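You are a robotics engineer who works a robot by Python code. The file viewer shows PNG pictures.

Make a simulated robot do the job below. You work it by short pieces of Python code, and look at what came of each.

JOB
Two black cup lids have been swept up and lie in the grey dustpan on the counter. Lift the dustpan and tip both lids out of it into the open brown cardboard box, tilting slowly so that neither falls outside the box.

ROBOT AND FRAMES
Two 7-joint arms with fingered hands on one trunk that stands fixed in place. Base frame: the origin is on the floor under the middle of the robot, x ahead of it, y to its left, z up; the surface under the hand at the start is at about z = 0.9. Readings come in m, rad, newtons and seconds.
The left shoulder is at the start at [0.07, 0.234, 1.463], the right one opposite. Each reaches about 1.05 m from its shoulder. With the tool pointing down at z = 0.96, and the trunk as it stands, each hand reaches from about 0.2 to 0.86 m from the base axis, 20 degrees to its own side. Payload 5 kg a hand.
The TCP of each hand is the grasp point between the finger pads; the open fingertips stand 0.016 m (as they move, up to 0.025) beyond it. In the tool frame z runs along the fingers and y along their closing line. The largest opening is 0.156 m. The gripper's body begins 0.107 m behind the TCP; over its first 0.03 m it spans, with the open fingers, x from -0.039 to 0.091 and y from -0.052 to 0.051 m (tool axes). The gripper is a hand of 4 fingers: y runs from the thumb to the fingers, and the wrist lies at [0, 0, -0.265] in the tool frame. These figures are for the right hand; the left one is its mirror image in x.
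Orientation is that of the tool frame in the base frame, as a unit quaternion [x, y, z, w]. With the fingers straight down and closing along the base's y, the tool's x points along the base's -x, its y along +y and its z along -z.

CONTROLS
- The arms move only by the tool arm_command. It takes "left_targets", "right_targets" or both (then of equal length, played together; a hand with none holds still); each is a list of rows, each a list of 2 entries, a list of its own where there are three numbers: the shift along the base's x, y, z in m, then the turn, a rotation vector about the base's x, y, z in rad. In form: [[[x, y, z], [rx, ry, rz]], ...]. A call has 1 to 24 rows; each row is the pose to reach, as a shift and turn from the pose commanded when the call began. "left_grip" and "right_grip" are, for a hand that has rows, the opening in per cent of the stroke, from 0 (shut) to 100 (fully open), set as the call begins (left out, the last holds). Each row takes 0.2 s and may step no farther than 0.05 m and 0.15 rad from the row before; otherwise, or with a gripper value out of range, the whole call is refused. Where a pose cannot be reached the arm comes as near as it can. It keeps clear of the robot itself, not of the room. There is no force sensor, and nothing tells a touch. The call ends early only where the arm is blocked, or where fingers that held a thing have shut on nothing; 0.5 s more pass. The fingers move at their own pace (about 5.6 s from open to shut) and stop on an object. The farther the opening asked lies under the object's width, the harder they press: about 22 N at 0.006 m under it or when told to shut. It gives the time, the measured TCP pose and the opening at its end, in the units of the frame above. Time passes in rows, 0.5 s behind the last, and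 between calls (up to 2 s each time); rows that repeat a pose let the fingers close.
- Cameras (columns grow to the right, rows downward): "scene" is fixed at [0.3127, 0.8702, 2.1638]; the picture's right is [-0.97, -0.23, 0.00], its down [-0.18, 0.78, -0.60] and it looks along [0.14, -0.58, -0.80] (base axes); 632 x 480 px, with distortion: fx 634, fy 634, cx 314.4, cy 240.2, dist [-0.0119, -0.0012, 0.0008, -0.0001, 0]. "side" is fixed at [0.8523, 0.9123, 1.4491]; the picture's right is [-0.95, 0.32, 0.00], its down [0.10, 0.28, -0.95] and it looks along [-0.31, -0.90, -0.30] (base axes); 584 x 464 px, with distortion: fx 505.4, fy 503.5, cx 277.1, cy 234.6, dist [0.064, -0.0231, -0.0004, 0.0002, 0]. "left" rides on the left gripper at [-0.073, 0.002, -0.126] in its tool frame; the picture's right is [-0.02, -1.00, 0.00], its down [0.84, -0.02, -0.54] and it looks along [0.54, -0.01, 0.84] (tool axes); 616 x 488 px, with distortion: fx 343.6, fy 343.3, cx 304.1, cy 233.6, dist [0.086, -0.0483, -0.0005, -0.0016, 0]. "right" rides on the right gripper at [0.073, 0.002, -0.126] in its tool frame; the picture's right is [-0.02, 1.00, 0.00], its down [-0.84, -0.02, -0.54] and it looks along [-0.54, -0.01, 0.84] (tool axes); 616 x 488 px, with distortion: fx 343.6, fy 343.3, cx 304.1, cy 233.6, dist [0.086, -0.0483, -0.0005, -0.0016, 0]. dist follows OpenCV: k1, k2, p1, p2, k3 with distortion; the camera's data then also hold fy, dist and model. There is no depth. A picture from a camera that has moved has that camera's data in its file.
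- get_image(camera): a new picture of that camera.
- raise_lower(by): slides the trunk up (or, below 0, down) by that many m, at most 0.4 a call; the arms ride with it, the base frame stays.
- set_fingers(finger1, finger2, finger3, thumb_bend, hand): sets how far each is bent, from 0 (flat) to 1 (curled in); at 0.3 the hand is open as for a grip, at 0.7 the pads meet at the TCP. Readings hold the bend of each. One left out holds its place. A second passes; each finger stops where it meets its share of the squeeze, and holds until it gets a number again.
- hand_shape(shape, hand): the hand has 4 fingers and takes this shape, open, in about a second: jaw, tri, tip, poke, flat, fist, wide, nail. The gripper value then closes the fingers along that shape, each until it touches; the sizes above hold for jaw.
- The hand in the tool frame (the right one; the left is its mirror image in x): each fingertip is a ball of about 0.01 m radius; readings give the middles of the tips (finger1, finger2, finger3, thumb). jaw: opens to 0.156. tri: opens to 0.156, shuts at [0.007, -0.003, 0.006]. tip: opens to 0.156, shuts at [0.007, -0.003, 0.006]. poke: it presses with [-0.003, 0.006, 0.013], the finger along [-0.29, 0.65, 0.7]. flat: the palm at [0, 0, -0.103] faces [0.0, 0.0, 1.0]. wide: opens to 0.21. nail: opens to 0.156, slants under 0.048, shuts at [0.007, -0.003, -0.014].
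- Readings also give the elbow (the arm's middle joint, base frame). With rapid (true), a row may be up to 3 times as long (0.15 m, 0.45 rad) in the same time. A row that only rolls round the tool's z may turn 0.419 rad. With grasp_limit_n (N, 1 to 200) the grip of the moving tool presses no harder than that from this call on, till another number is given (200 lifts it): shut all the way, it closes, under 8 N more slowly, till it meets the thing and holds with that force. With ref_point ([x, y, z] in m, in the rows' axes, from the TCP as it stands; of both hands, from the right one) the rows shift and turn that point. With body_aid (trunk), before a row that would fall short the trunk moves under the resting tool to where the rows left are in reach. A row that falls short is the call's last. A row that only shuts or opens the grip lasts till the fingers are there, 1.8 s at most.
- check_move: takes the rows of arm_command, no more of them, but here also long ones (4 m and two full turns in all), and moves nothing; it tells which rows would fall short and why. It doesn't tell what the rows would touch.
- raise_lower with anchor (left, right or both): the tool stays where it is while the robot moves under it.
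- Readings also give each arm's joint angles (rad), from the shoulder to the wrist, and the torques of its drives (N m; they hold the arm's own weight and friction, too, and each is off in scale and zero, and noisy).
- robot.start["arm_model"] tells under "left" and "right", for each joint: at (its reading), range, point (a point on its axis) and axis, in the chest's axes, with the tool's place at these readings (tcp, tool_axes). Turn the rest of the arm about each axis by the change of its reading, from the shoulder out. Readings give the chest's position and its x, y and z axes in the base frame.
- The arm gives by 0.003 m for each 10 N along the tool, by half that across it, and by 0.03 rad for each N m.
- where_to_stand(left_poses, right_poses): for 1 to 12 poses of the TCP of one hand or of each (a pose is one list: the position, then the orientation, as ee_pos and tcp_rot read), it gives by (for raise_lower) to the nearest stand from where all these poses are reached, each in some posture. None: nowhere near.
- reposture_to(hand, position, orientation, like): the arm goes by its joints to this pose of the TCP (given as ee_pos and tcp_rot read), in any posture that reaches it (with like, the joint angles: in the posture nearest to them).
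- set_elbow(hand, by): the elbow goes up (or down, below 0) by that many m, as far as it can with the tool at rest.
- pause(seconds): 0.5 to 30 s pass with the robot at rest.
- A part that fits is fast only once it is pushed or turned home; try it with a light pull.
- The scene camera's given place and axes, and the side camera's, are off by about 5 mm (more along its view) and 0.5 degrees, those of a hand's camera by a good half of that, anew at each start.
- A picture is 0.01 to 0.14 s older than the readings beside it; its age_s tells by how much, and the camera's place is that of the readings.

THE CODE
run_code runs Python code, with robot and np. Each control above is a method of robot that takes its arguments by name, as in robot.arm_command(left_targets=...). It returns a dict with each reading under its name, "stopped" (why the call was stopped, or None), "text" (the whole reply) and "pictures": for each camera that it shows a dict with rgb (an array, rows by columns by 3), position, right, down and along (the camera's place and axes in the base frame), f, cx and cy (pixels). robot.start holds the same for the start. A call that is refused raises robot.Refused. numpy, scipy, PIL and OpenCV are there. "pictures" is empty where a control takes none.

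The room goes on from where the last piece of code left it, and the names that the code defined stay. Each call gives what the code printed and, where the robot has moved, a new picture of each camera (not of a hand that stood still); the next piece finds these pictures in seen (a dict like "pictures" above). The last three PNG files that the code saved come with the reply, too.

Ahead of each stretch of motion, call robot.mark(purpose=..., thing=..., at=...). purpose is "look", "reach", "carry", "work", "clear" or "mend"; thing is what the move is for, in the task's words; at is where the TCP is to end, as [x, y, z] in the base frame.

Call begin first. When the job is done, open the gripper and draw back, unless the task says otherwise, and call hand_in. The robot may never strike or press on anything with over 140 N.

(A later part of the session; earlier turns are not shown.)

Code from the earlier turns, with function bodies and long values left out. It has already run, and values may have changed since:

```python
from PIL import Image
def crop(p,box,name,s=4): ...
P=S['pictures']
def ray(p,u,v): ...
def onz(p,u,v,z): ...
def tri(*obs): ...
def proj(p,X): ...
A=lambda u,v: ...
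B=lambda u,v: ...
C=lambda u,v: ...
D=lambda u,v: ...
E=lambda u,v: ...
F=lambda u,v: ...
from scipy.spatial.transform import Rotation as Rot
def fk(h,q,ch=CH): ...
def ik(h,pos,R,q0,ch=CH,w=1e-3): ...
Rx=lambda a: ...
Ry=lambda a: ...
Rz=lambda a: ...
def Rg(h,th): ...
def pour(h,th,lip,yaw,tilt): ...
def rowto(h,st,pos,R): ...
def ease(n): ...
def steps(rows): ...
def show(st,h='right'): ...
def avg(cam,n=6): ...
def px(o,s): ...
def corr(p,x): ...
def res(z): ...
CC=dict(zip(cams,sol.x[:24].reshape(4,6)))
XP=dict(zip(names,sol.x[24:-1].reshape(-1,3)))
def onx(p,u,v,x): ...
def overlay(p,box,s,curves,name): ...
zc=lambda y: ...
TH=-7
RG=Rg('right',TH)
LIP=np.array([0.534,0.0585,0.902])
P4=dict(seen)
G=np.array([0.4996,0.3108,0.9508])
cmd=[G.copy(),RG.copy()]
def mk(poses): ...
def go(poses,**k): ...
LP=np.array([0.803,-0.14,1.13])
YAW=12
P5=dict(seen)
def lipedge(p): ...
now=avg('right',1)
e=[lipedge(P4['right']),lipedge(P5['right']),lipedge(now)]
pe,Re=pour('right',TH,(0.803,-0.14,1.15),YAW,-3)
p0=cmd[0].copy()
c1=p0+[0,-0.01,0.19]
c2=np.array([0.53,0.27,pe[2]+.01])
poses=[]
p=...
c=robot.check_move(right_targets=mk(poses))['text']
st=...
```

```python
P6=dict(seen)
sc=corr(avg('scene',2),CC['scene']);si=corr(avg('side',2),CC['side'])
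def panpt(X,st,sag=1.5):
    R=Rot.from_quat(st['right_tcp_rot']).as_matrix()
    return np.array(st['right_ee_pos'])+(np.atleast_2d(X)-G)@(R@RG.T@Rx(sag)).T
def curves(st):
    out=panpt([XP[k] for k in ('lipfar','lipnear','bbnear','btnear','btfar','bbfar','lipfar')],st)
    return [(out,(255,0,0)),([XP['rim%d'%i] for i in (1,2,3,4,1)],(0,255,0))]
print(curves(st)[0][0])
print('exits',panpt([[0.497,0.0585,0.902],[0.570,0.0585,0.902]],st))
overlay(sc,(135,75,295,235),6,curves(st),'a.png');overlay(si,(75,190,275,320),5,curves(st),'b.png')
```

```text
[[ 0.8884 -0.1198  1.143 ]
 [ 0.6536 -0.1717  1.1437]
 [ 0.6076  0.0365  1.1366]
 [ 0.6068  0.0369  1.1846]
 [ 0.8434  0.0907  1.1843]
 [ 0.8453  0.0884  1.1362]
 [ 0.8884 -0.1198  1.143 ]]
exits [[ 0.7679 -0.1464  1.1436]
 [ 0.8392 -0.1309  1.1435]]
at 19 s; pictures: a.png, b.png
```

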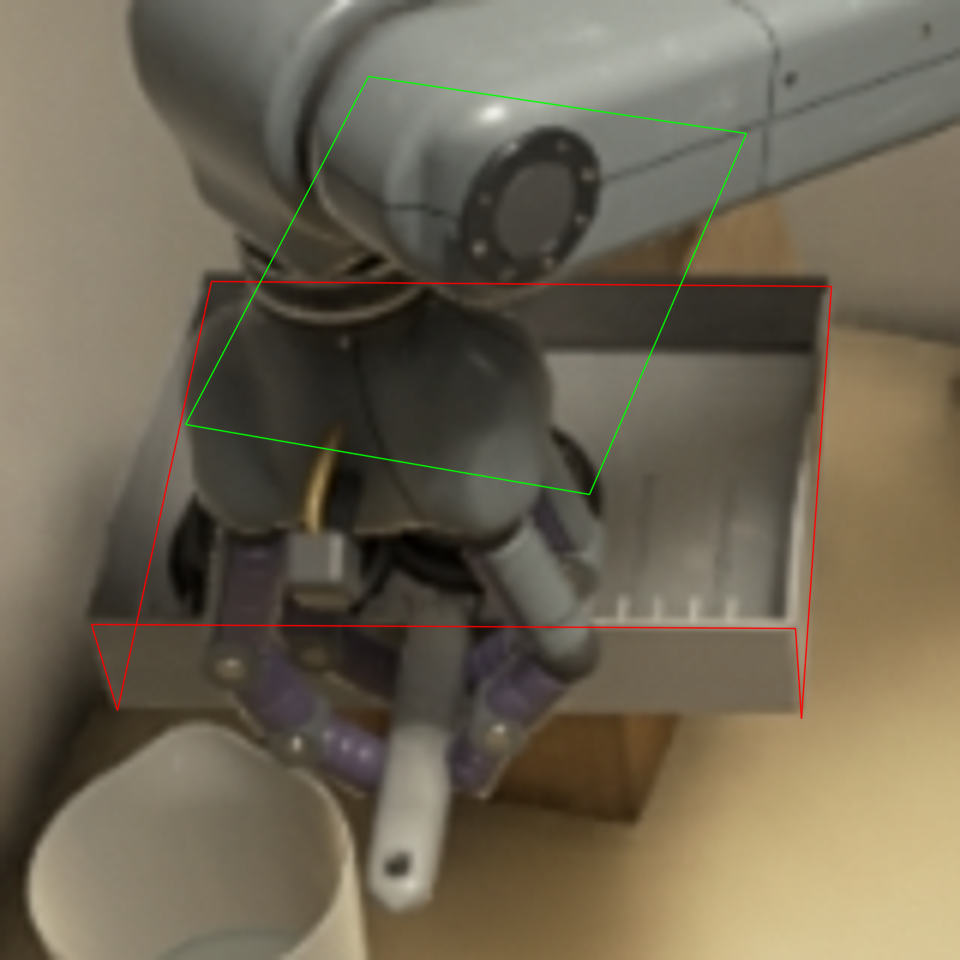

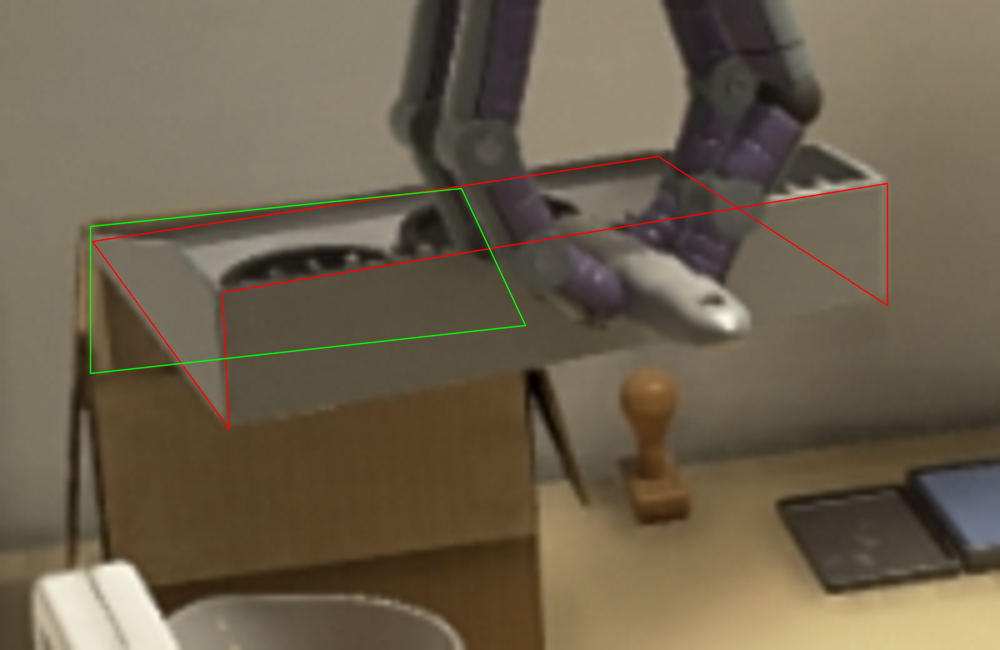

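```python
L0=np.array([0.803,-0.14,1.15]);L1=np.array([0.804,-0.146,1.126])
poses=[]
for i in range(1,25):
    s=i/24;k=0.5-0.5*np.cos(np.pi*min(1,i/10))
    poses.append(pour('right',TH,L0+(L1-L0)*k,YAW,-3+28*s))
c=robot.check_move(right_targets=mk(poses))['text'];print(c)
assert c.startswith('every row')
robot.mark(purpose='work',thing='tip the two lids from the dustpan into the cardboard box',at=poses[-1][0].tolist())
st=go(poses)
sc=corr(avg('scene',1),CC['scene']);si=corr(avg('side',1),CC['side'])
overlay(si,(65,140,275,320),5,curves(st),'b.png')
```

```text
every row is in reach
right fingertips at the last pose, as now bent (base frame): [[0.739, 0.075, 1.284], [0.747, 0.039, 1.261], [0.713, 0.032, 1.261], [0.705, 0.067, 1.285]]
steps (np.float64(0.005232502377197472), 0.020362174606600666)
stopped None
ee_pos [0.727, 0.0511, 1.2788]
tcp_rot [0.603, 0.748, 0.173, -0.214]
finger_gap 0.0198
bend [0.67, 0.66, 0.66, 0.65]
fingertips [[0.0226, 0.017, 0.0061], [-0.0214, 0.0173, 0.0059], [-0.022, -0.0171, 0.0066], [0.0216, -0.0185, 0.0054]]
joint angles [1.663, 0.269, -1.098, 1.079, 1.869, -1.703, 0.721]
joint torques [29.01, 1.62, 11.6, 4.9, 0.11, 1.28, -0.53]
elbow [0.4144, -0.2977, 1.3413]
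chest [-0.0001, -0.0008, 1.2931]
cmd [0.7271 0.0503 1.2769]
at 24 s; pictures: scene, right, side, b.png
```

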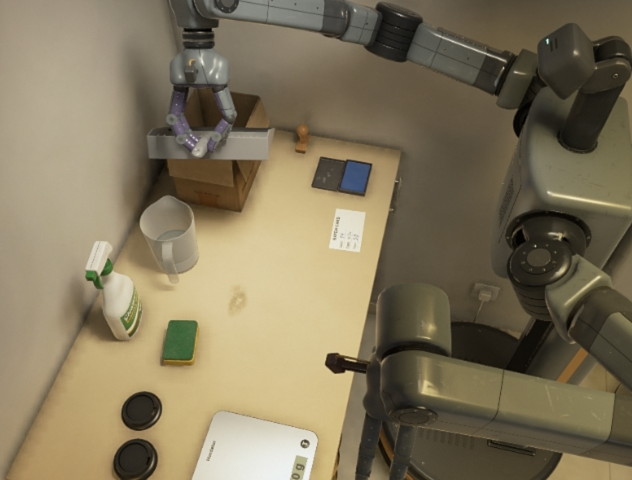

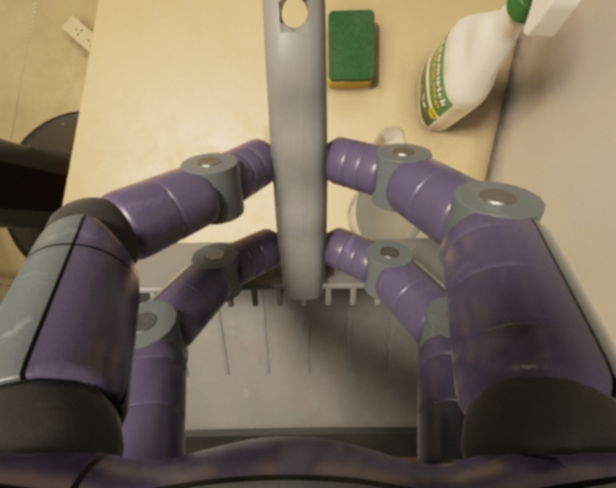

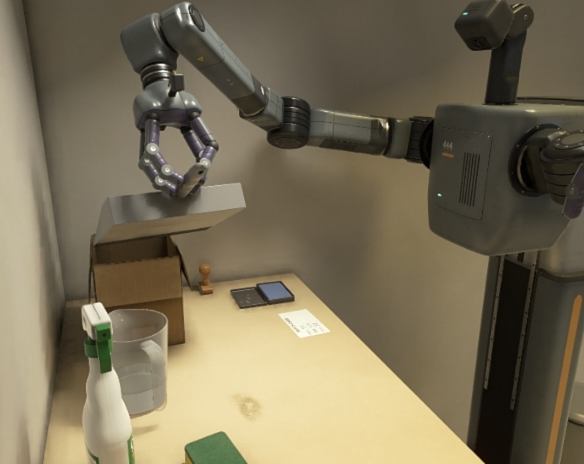

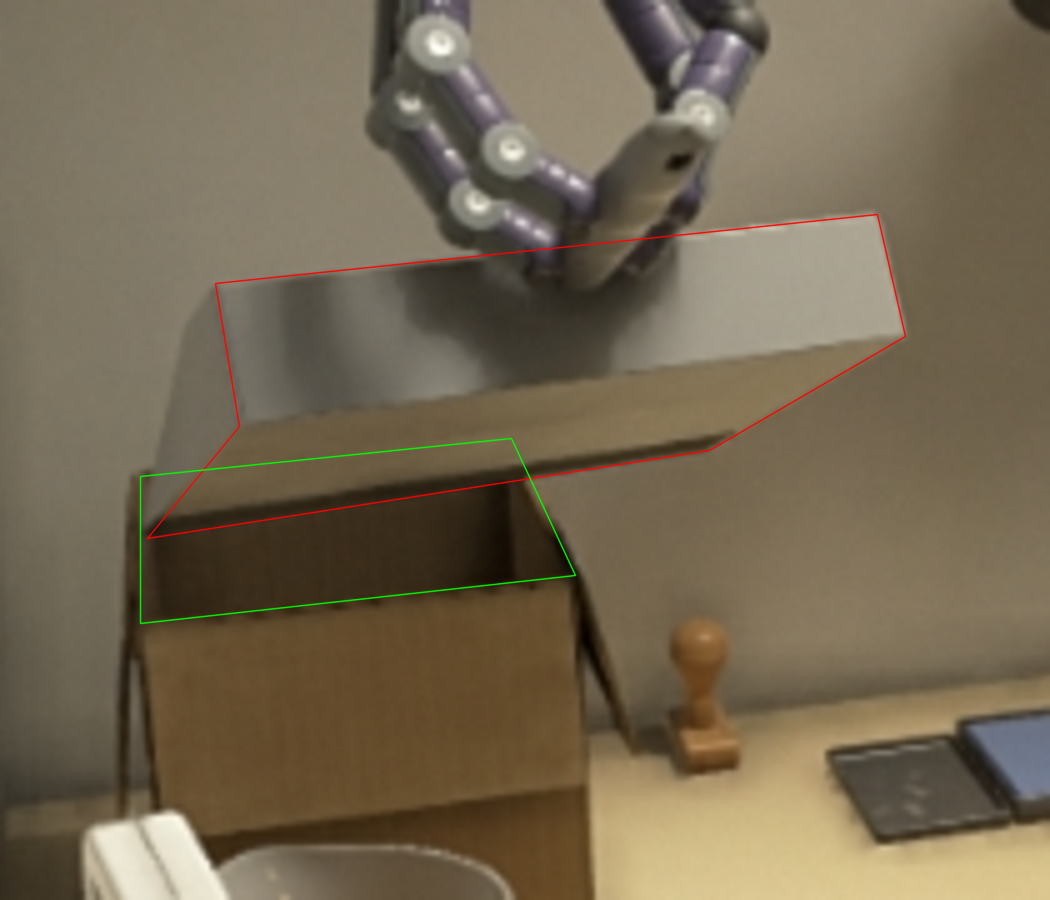

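```python
def bright(p,box,name,s,g=0.6):
    q=dict(p);q['rgb']=(255*(p['rgb']/255.)**g).astype(np.uint8);crop(q,box,name,s)
bright(avg('scene',4),(135,70,295,230),'a.png',6)
bright(avg('right',3),(120,270,500,488),'b.png',3)
```

```text
at 24 s; pictures: a.png, b.png
```

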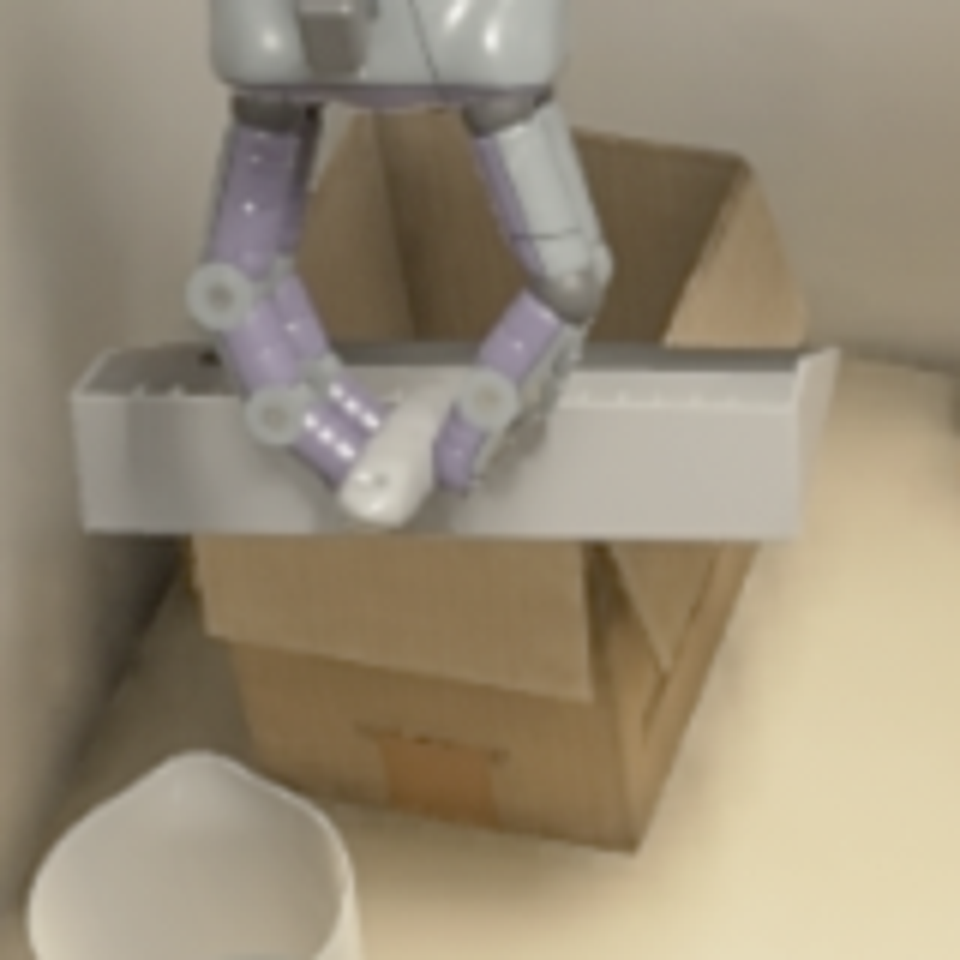

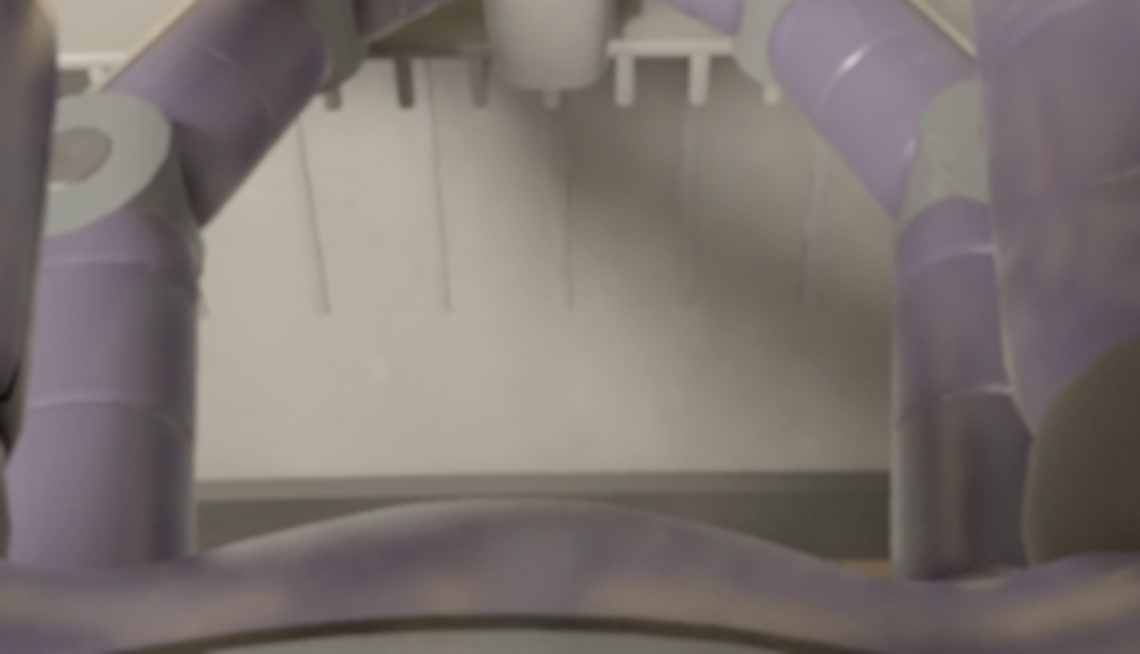

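```python
def worst(pos,R):
    w=pos-0.265*R[:,2]; sh=np.array([0.07,-0.234,1.292]); d=np.linalg.norm(w-sh); a=(d*d+.353**2-.4345**2)/(2*d); hh=np.sqrt(max(.353**2-a*a,0)); u=(w-sh)/d
    return round(sh[1]+a*u[1]-hh*np.sqrt(1-u[1]**2),3)
Le=LIP+[0,0,0.0045]
b0,b1,b2,b3=L1,np.array([0.66,-0.02,1.20]),np.array([Le[0],Le[1],1.16]),Le
N=32;poses=[]
for i,s in enumerate(ease(N),1):
    l=(1-s)**3*b0+3*s*(1-s)**2*b1+3*s*s*(1-s)*b2+s**3*b3
    k=0.5-0.5*np.cos(np.pi*min(1,i/18))
    poses.append(pour('right',TH,l,YAW*(1-s)**2,25-26*k))
for p,R in poses[1::2]:
    c=p+(np.array([XP[k] for k in ('lipfar','lipnear','bbfar')])-G)@(R@RG.T@Rx(1.3)).T
    print(p,'corners',c[0],c[1],c[2],worst(p,R))
c=robot.check_move(right_targets=mk(poses[:20]))['text'];print(c,steps(mk(poses)))
```

```text
[0.7233 0.0563 1.2761] corners [ 0.8836 -0.1208  1.1232] [ 0.6484 -0.1708  1.1232] [0.8465 0.0679 1.2139] -0.309
[0.7123 0.0733 1.2736] corners [ 0.8717 -0.1115  1.1289] [ 0.6359 -0.1586  1.1289] [0.8361 0.0811 1.212 ] -0.304
[0.6951 0.0991 1.2686] corners [ 0.8525 -0.0966  1.1369] [ 0.6159 -0.1395  1.137 ] [0.8196 0.1011 1.2081] -0.293
[0.6729 0.1308 1.2603] corners [ 0.8271 -0.0776  1.1453] [ 0.5897 -0.115   1.1455] [0.7981 0.1255 1.2014] -0.275
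[0.6474 0.1647 1.2481] corners [ 0.7972 -0.0558  1.1516] [ 0.5588 -0.0871  1.1518] [0.773  0.1517 1.1914] -0.251
[0.6201 0.198  1.2318] corners [ 0.7647 -0.033   1.1531] [ 0.5256 -0.0579  1.1534] [0.7458 0.1775 1.1773] -0.223
[0.5929 0.2282 1.2112] corners [ 0.7319 -0.0107  1.1474] [ 0.4923 -0.0295  1.1477] [0.7182 0.2013 1.1588] -0.196
[0.5674 0.2538 1.1869] corners [0.7012 0.0096 1.1329] [ 0.4612 -0.0038  1.1333] [0.6922 0.2221 1.136 ] -0.175
[0.5452 0.2742 1.1597] corners [0.6745 0.0268 1.1092] [0.4342 0.0179 1.1095] [0.6694 0.2395 1.1093] -0.162
[0.5274 0.2894 1.1275] corners [0.6532 0.0402 1.077 ] [0.4128 0.0346 1.0774] [0.6511 0.2529 1.0771] -0.155
[0.5145 0.3    1.0893] corners [0.6378 0.0496 1.0388] [0.3975 0.0463 1.0392] [0.6378 0.2623 1.039 ] -0.149
[0.5062 0.3065 1.0488] corners [0.6281 0.0555 0.9983] [0.3877 0.0536 0.9987] [0.6294 0.2681 0.9985] -0.145
[0.5018 0.3099 1.0105] corners [0.623  0.0585 0.96  ] [0.3826 0.0573 0.9603] [0.6249 0.2712 0.9601] -0.143
[0.5001 0.3113 0.9789] corners [0.6209 0.0597 0.9284] [0.3805 0.0588 0.9288] [0.623  0.2724 0.9285] -0.141
[0.4996 0.3116 0.9581] corners [0.6204 0.06   0.9076] [0.38   0.0592 0.908 ] [0.6226 0.2727 0.9078] -0.14
[0.4996 0.3116 0.9509] corners [0.6204 0.06   0.9004] [0.38   0.0592 0.9007] [0.6226 0.2727 0.9005] -0.14
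every row is in reach
right fingertips at the last pose, as now bent (base frame): [[0.544, 0.312, 1.124], [0.545, 0.269, 1.12], [0.511, 0.268, 1.12], [0.509, 0.311, 1.126]] (np.float64(0.023060266009158118), 0.04154070843914222)
at 24 s; pictures: scene, side
```

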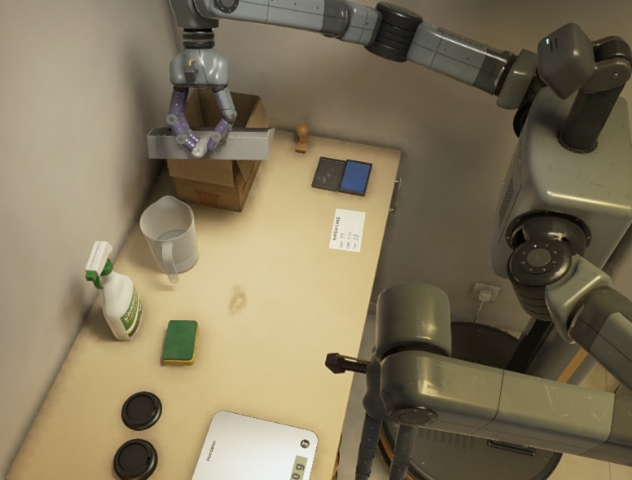

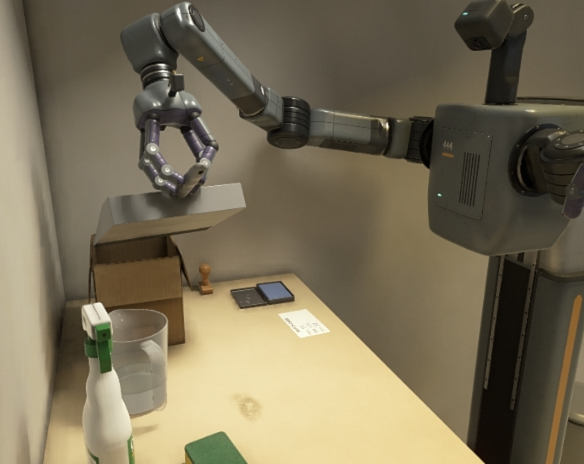

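```python
N=24;poses=[]
for i,s in enumerate(ease(N),1):
    s=1-(1-s)**1.15
    l=(1-s)**3*b0+3*s*(1-s)**2*b1+3*s*s*(1-s)*b2+s**3*b3
    k=0.5-0.5*np.cos(np.pi*min(1,i/13))
    poses.append(pour('right',TH,l,YAW*(1-s)**2,25-26*k))
c=robot.check_move(right_targets=mk(poses))['text'];print(c,min(worst(*p) for p in poses))
assert c.startswith('every row')
robot.mark(purpose='carry',thing='empty grey dustpan',at=poses[-1][0].tolist())
st=go(poses)
print(lipedge(avg('right',1)))
bright(avg('scene',4),(140,70,300,230),'a.png',6)
crop(avg('side',2),(240,330,440,464),'b.png',5)
```

```text
every row is in reach
right fingertips at the last pose, as now bent (base frame): [[0.516, 0.334, 0.948], [0.516, 0.291, 0.943], [0.482, 0.29, 0.943], [0.481, 0.334, 0.949]] -0.31
steps (np.float64(0.032661734106932995), 0.05776094161777026)
stopped None
ee_pos [0.4995, 0.3117, 0.9522]
tcp_rot [0.706, 0.706, 0.036, -0.039]
finger_gap 0.0198
bend [0.67, 0.66, 0.66, 0.65]
fingertips [[0.0226, 0.017, 0.0061], [-0.0214, 0.0173, 0.0059], [-0.022, -0.0171, 0.0066], [0.0216, -0.0185, 0.0054]]
joint angles [1.494, -0.182, -1.681, 1.405, 1.513, -1.36, 1.593]
joint torques [21.34, -0.11, 13.53, 0.94, -0.64, 0.29, -0.52]
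elbow [0.4089, -0.139, 1.2629]
chest [0.0007, -0.0003, 1.2924]
cmd [0.4996 0.3116 0.9509]
427.6772846575996
at 29 s; pictures: scene, right, side, a.png, b.png
```

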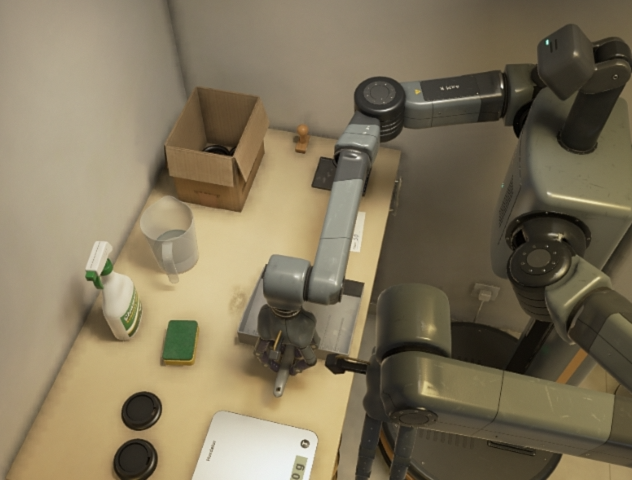

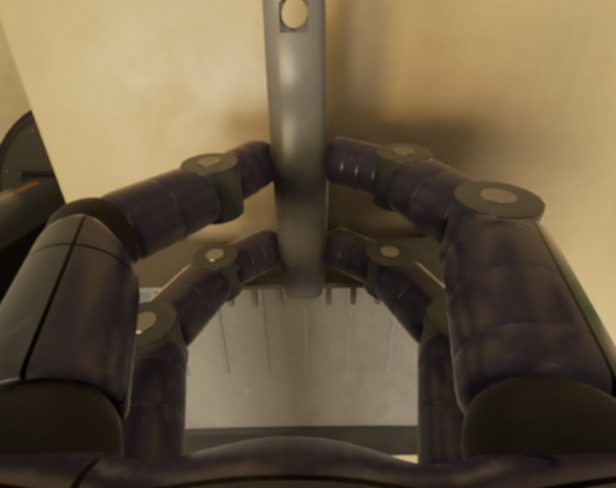

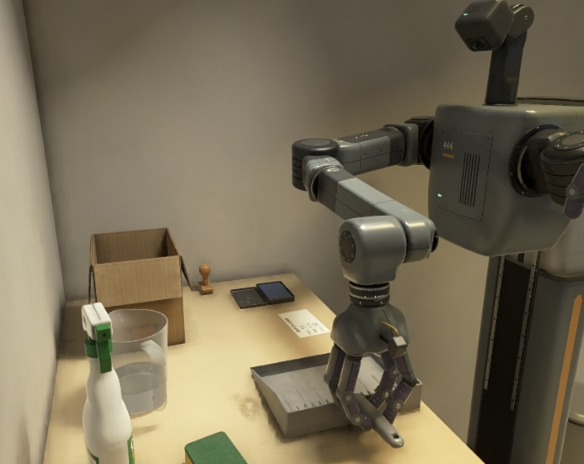

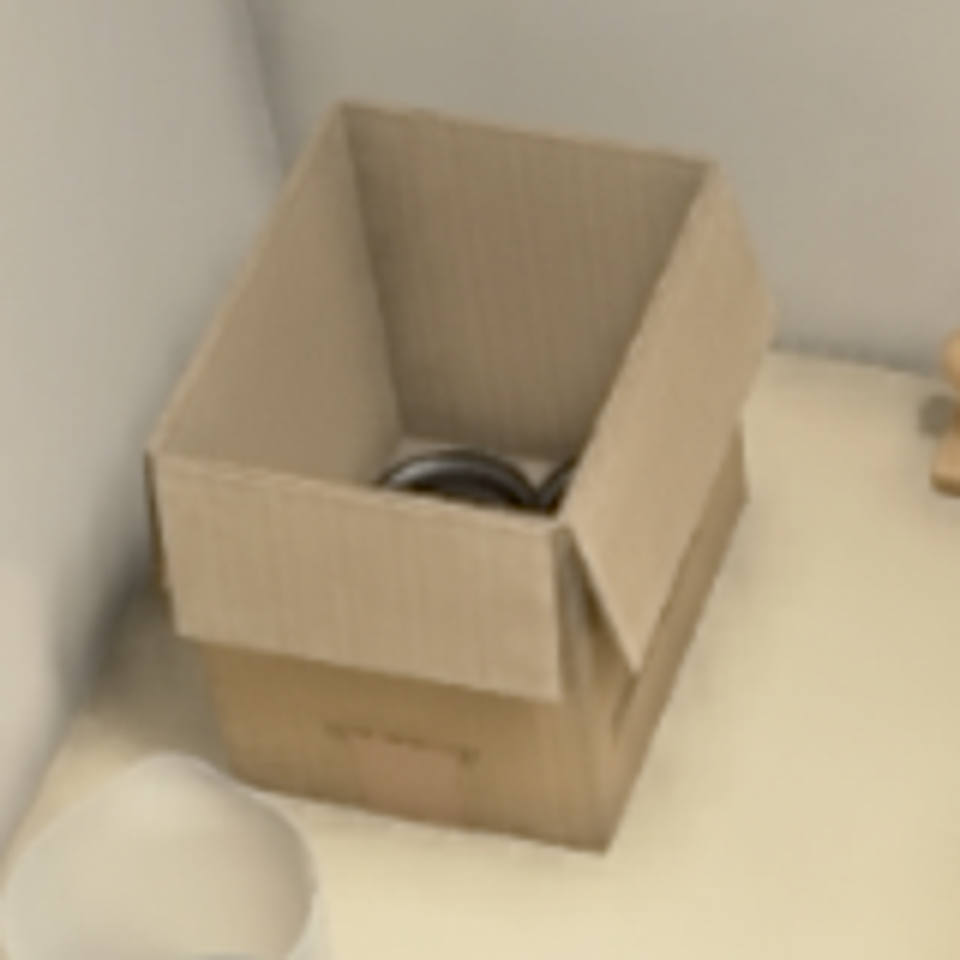

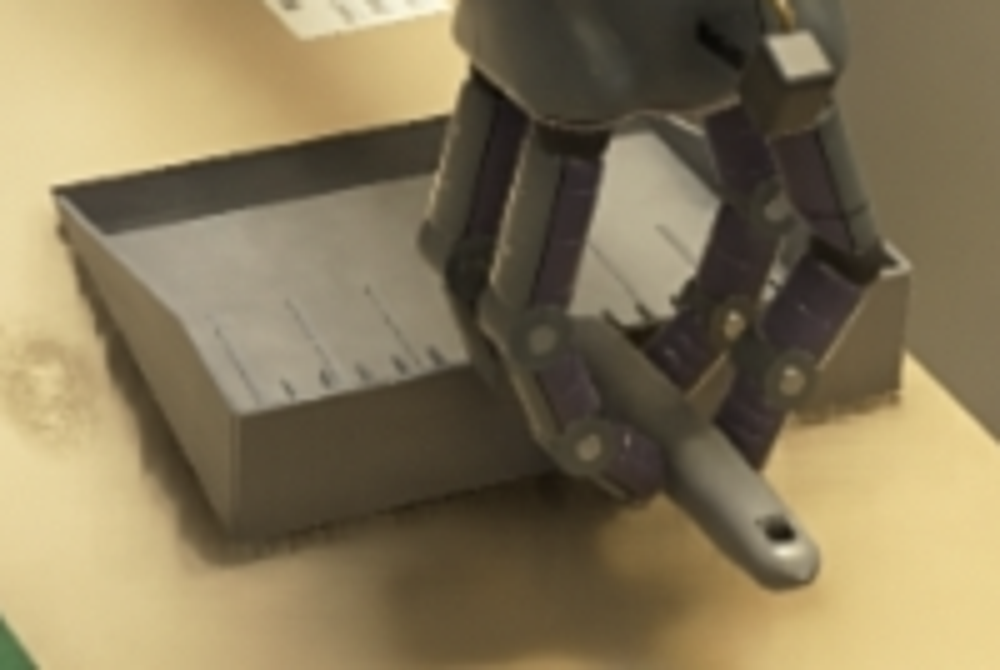

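```python
pd=cmd[0]+[0,0,-0.0025]
robot.mark(purpose='carry',thing='empty grey dustpan',at=pd.tolist())
st=go([(pd,cmd[1])])
pu=pd+[0,-0.03,0.19]
robot.mark(purpose='clear',thing='grey dustpan',at=pu.tolist())
st=go([(pd,cmd[1])],right_grip=28)
assert st['right_finger_gap']>0.035
st=go([(pd+np.array([0,-0.03*s*s,0.19*s]),cmd[1]) for s in ease(10)],right_grip=70)
bright(avg('scene',4),(140,70,300,230),'a.png',6)
a=avg('side',2);Image.fromarray(np.hstack([P['side']['rgb'][200:,40:480],a['rgb'][200:,40:480]])).resize((1760,528),Image.BICUBIC).save('b.png')
```

```text
steps (np.float64(0.0024999999999999467), 0.0)
stopped None
ee_pos [0.4996, 0.3124, 0.95]
tcp_rot [0.706, 0.706, 0.036, -0.038]
finger_gap 0.0198
bend [0.67, 0.66, 0.66, 0.65]
fingertips [[0.0226, 0.017, 0.0061], [-0.0214, 0.0173, 0.0059], [-0.022, -0.0171, 0.0066], [0.0216, -0.0185, 0.0054]]
joint angles [1.491, -0.183, -1.682, 1.4, 1.51, -1.36, 1.592]
joint torques [21.14, -0.34, 13.24, 0.83, -0.28, 0.15, -0.47]
elbow [0.4063, -0.1378, 1.2615]
chest [0.0006, -0.0004, 1.2924]
cmd [0.4996 0.3116 0.9484]
steps (np.float64(0.0), 0.0)
stopped None
ee_pos [0.4997, 0.3119, 0.9484]
tcp_rot [0.706, 0.706, 0.035, -0.036]
finger_gap 0.0432
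bend [0.59, 0.59, 0.59, 0.59]
fingertips [[0.0221, 0.0304, 0.0057], [-0.0221, 0.0312, 0.0061], [-0.0217, -0.0301, 0.006], [0.0222, -0.0308, 0.0052]]
joint angles [1.489, -0.185, -1.684, 1.398, 1.51, -1.358, 1.59]
joint torques [20.43, -0.39, 14.35, 1.45, -0.62, 0.64, -0.43]
elbow [0.4083, -0.1379, 1.261]
chest [0.0005, -0.0005, 1.2924]
cmd [0.4996 0.3116 0.9484]
steps (np.float64(0.029840387659310977), 0.0)
stopped None
ee_pos [0.498, 0.2815, 1.1375]
tcp_rot [0.706, 0.706, 0.035, -0.036]
finger_gap 0.1085
bend [0.42, 0.42, 0.42, 0.42]
fingertips [[0.0219, 0.0643, 0.0064], [-0.0217, 0.0639, 0.0064], [-0.0222, -0.0637, 0.0068], [0.0225, -0.0642, 0.0069]]
joint angles [1.703, -0.096, -1.436, 1.494, 1.693, -1.6, 1.606]
joint torques [20.74, 1.64, 13.33, -1.87, -0.44, 0.52, -0.36]
elbow [0.4122, -0.1691, 1.3401]
chest [0.0005, -0.0004, 1.2921]
cmd [0.4996 0.2816 1.1384]
at 34 s; pictures: scene, right, side, a.png, b.png
```

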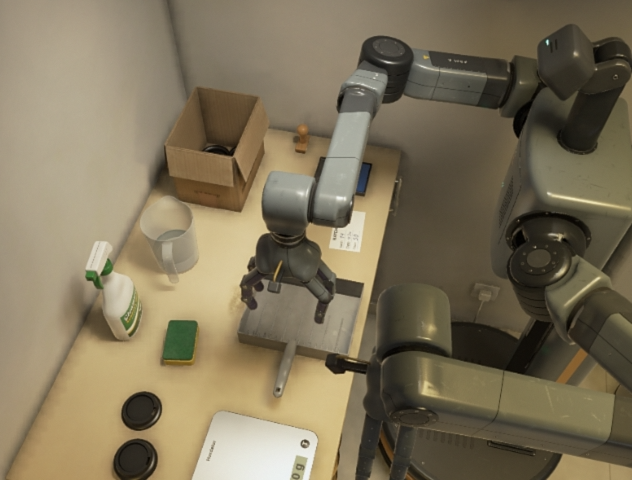

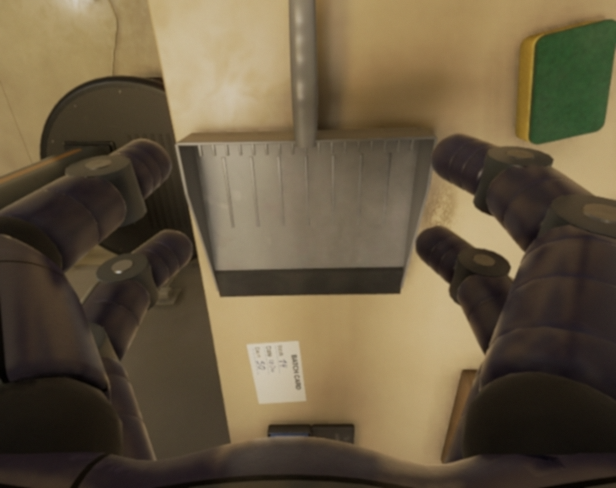

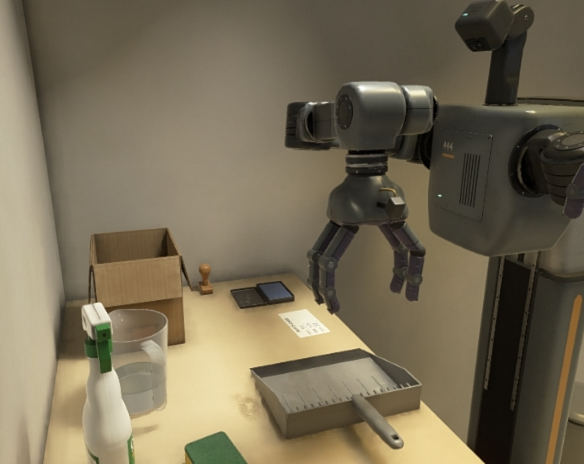

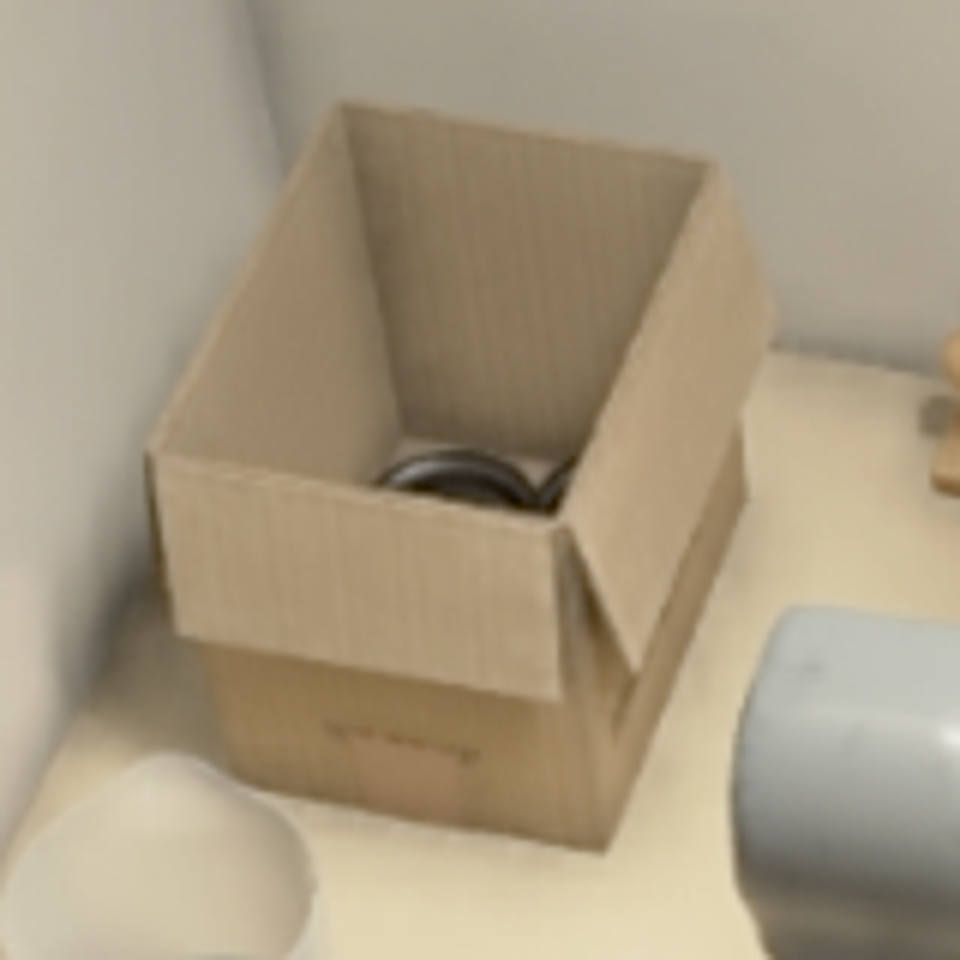

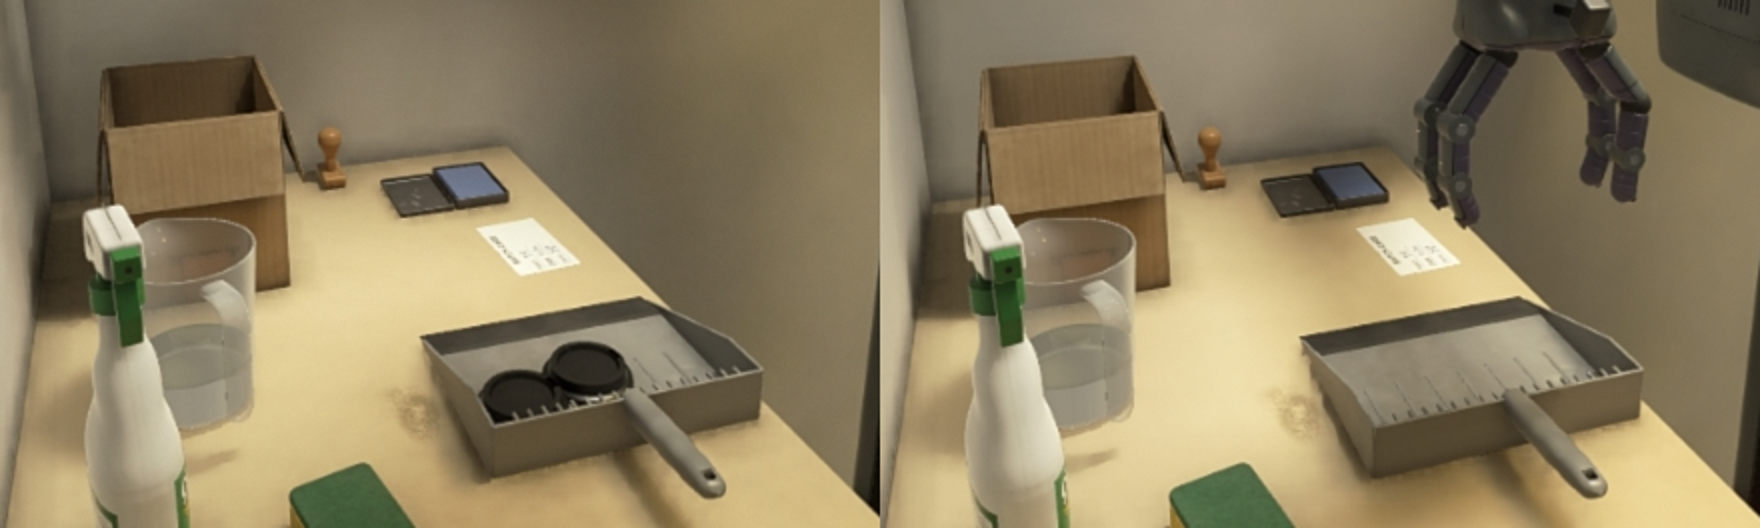

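Request:
hand_in()

```text
Handed in.
```

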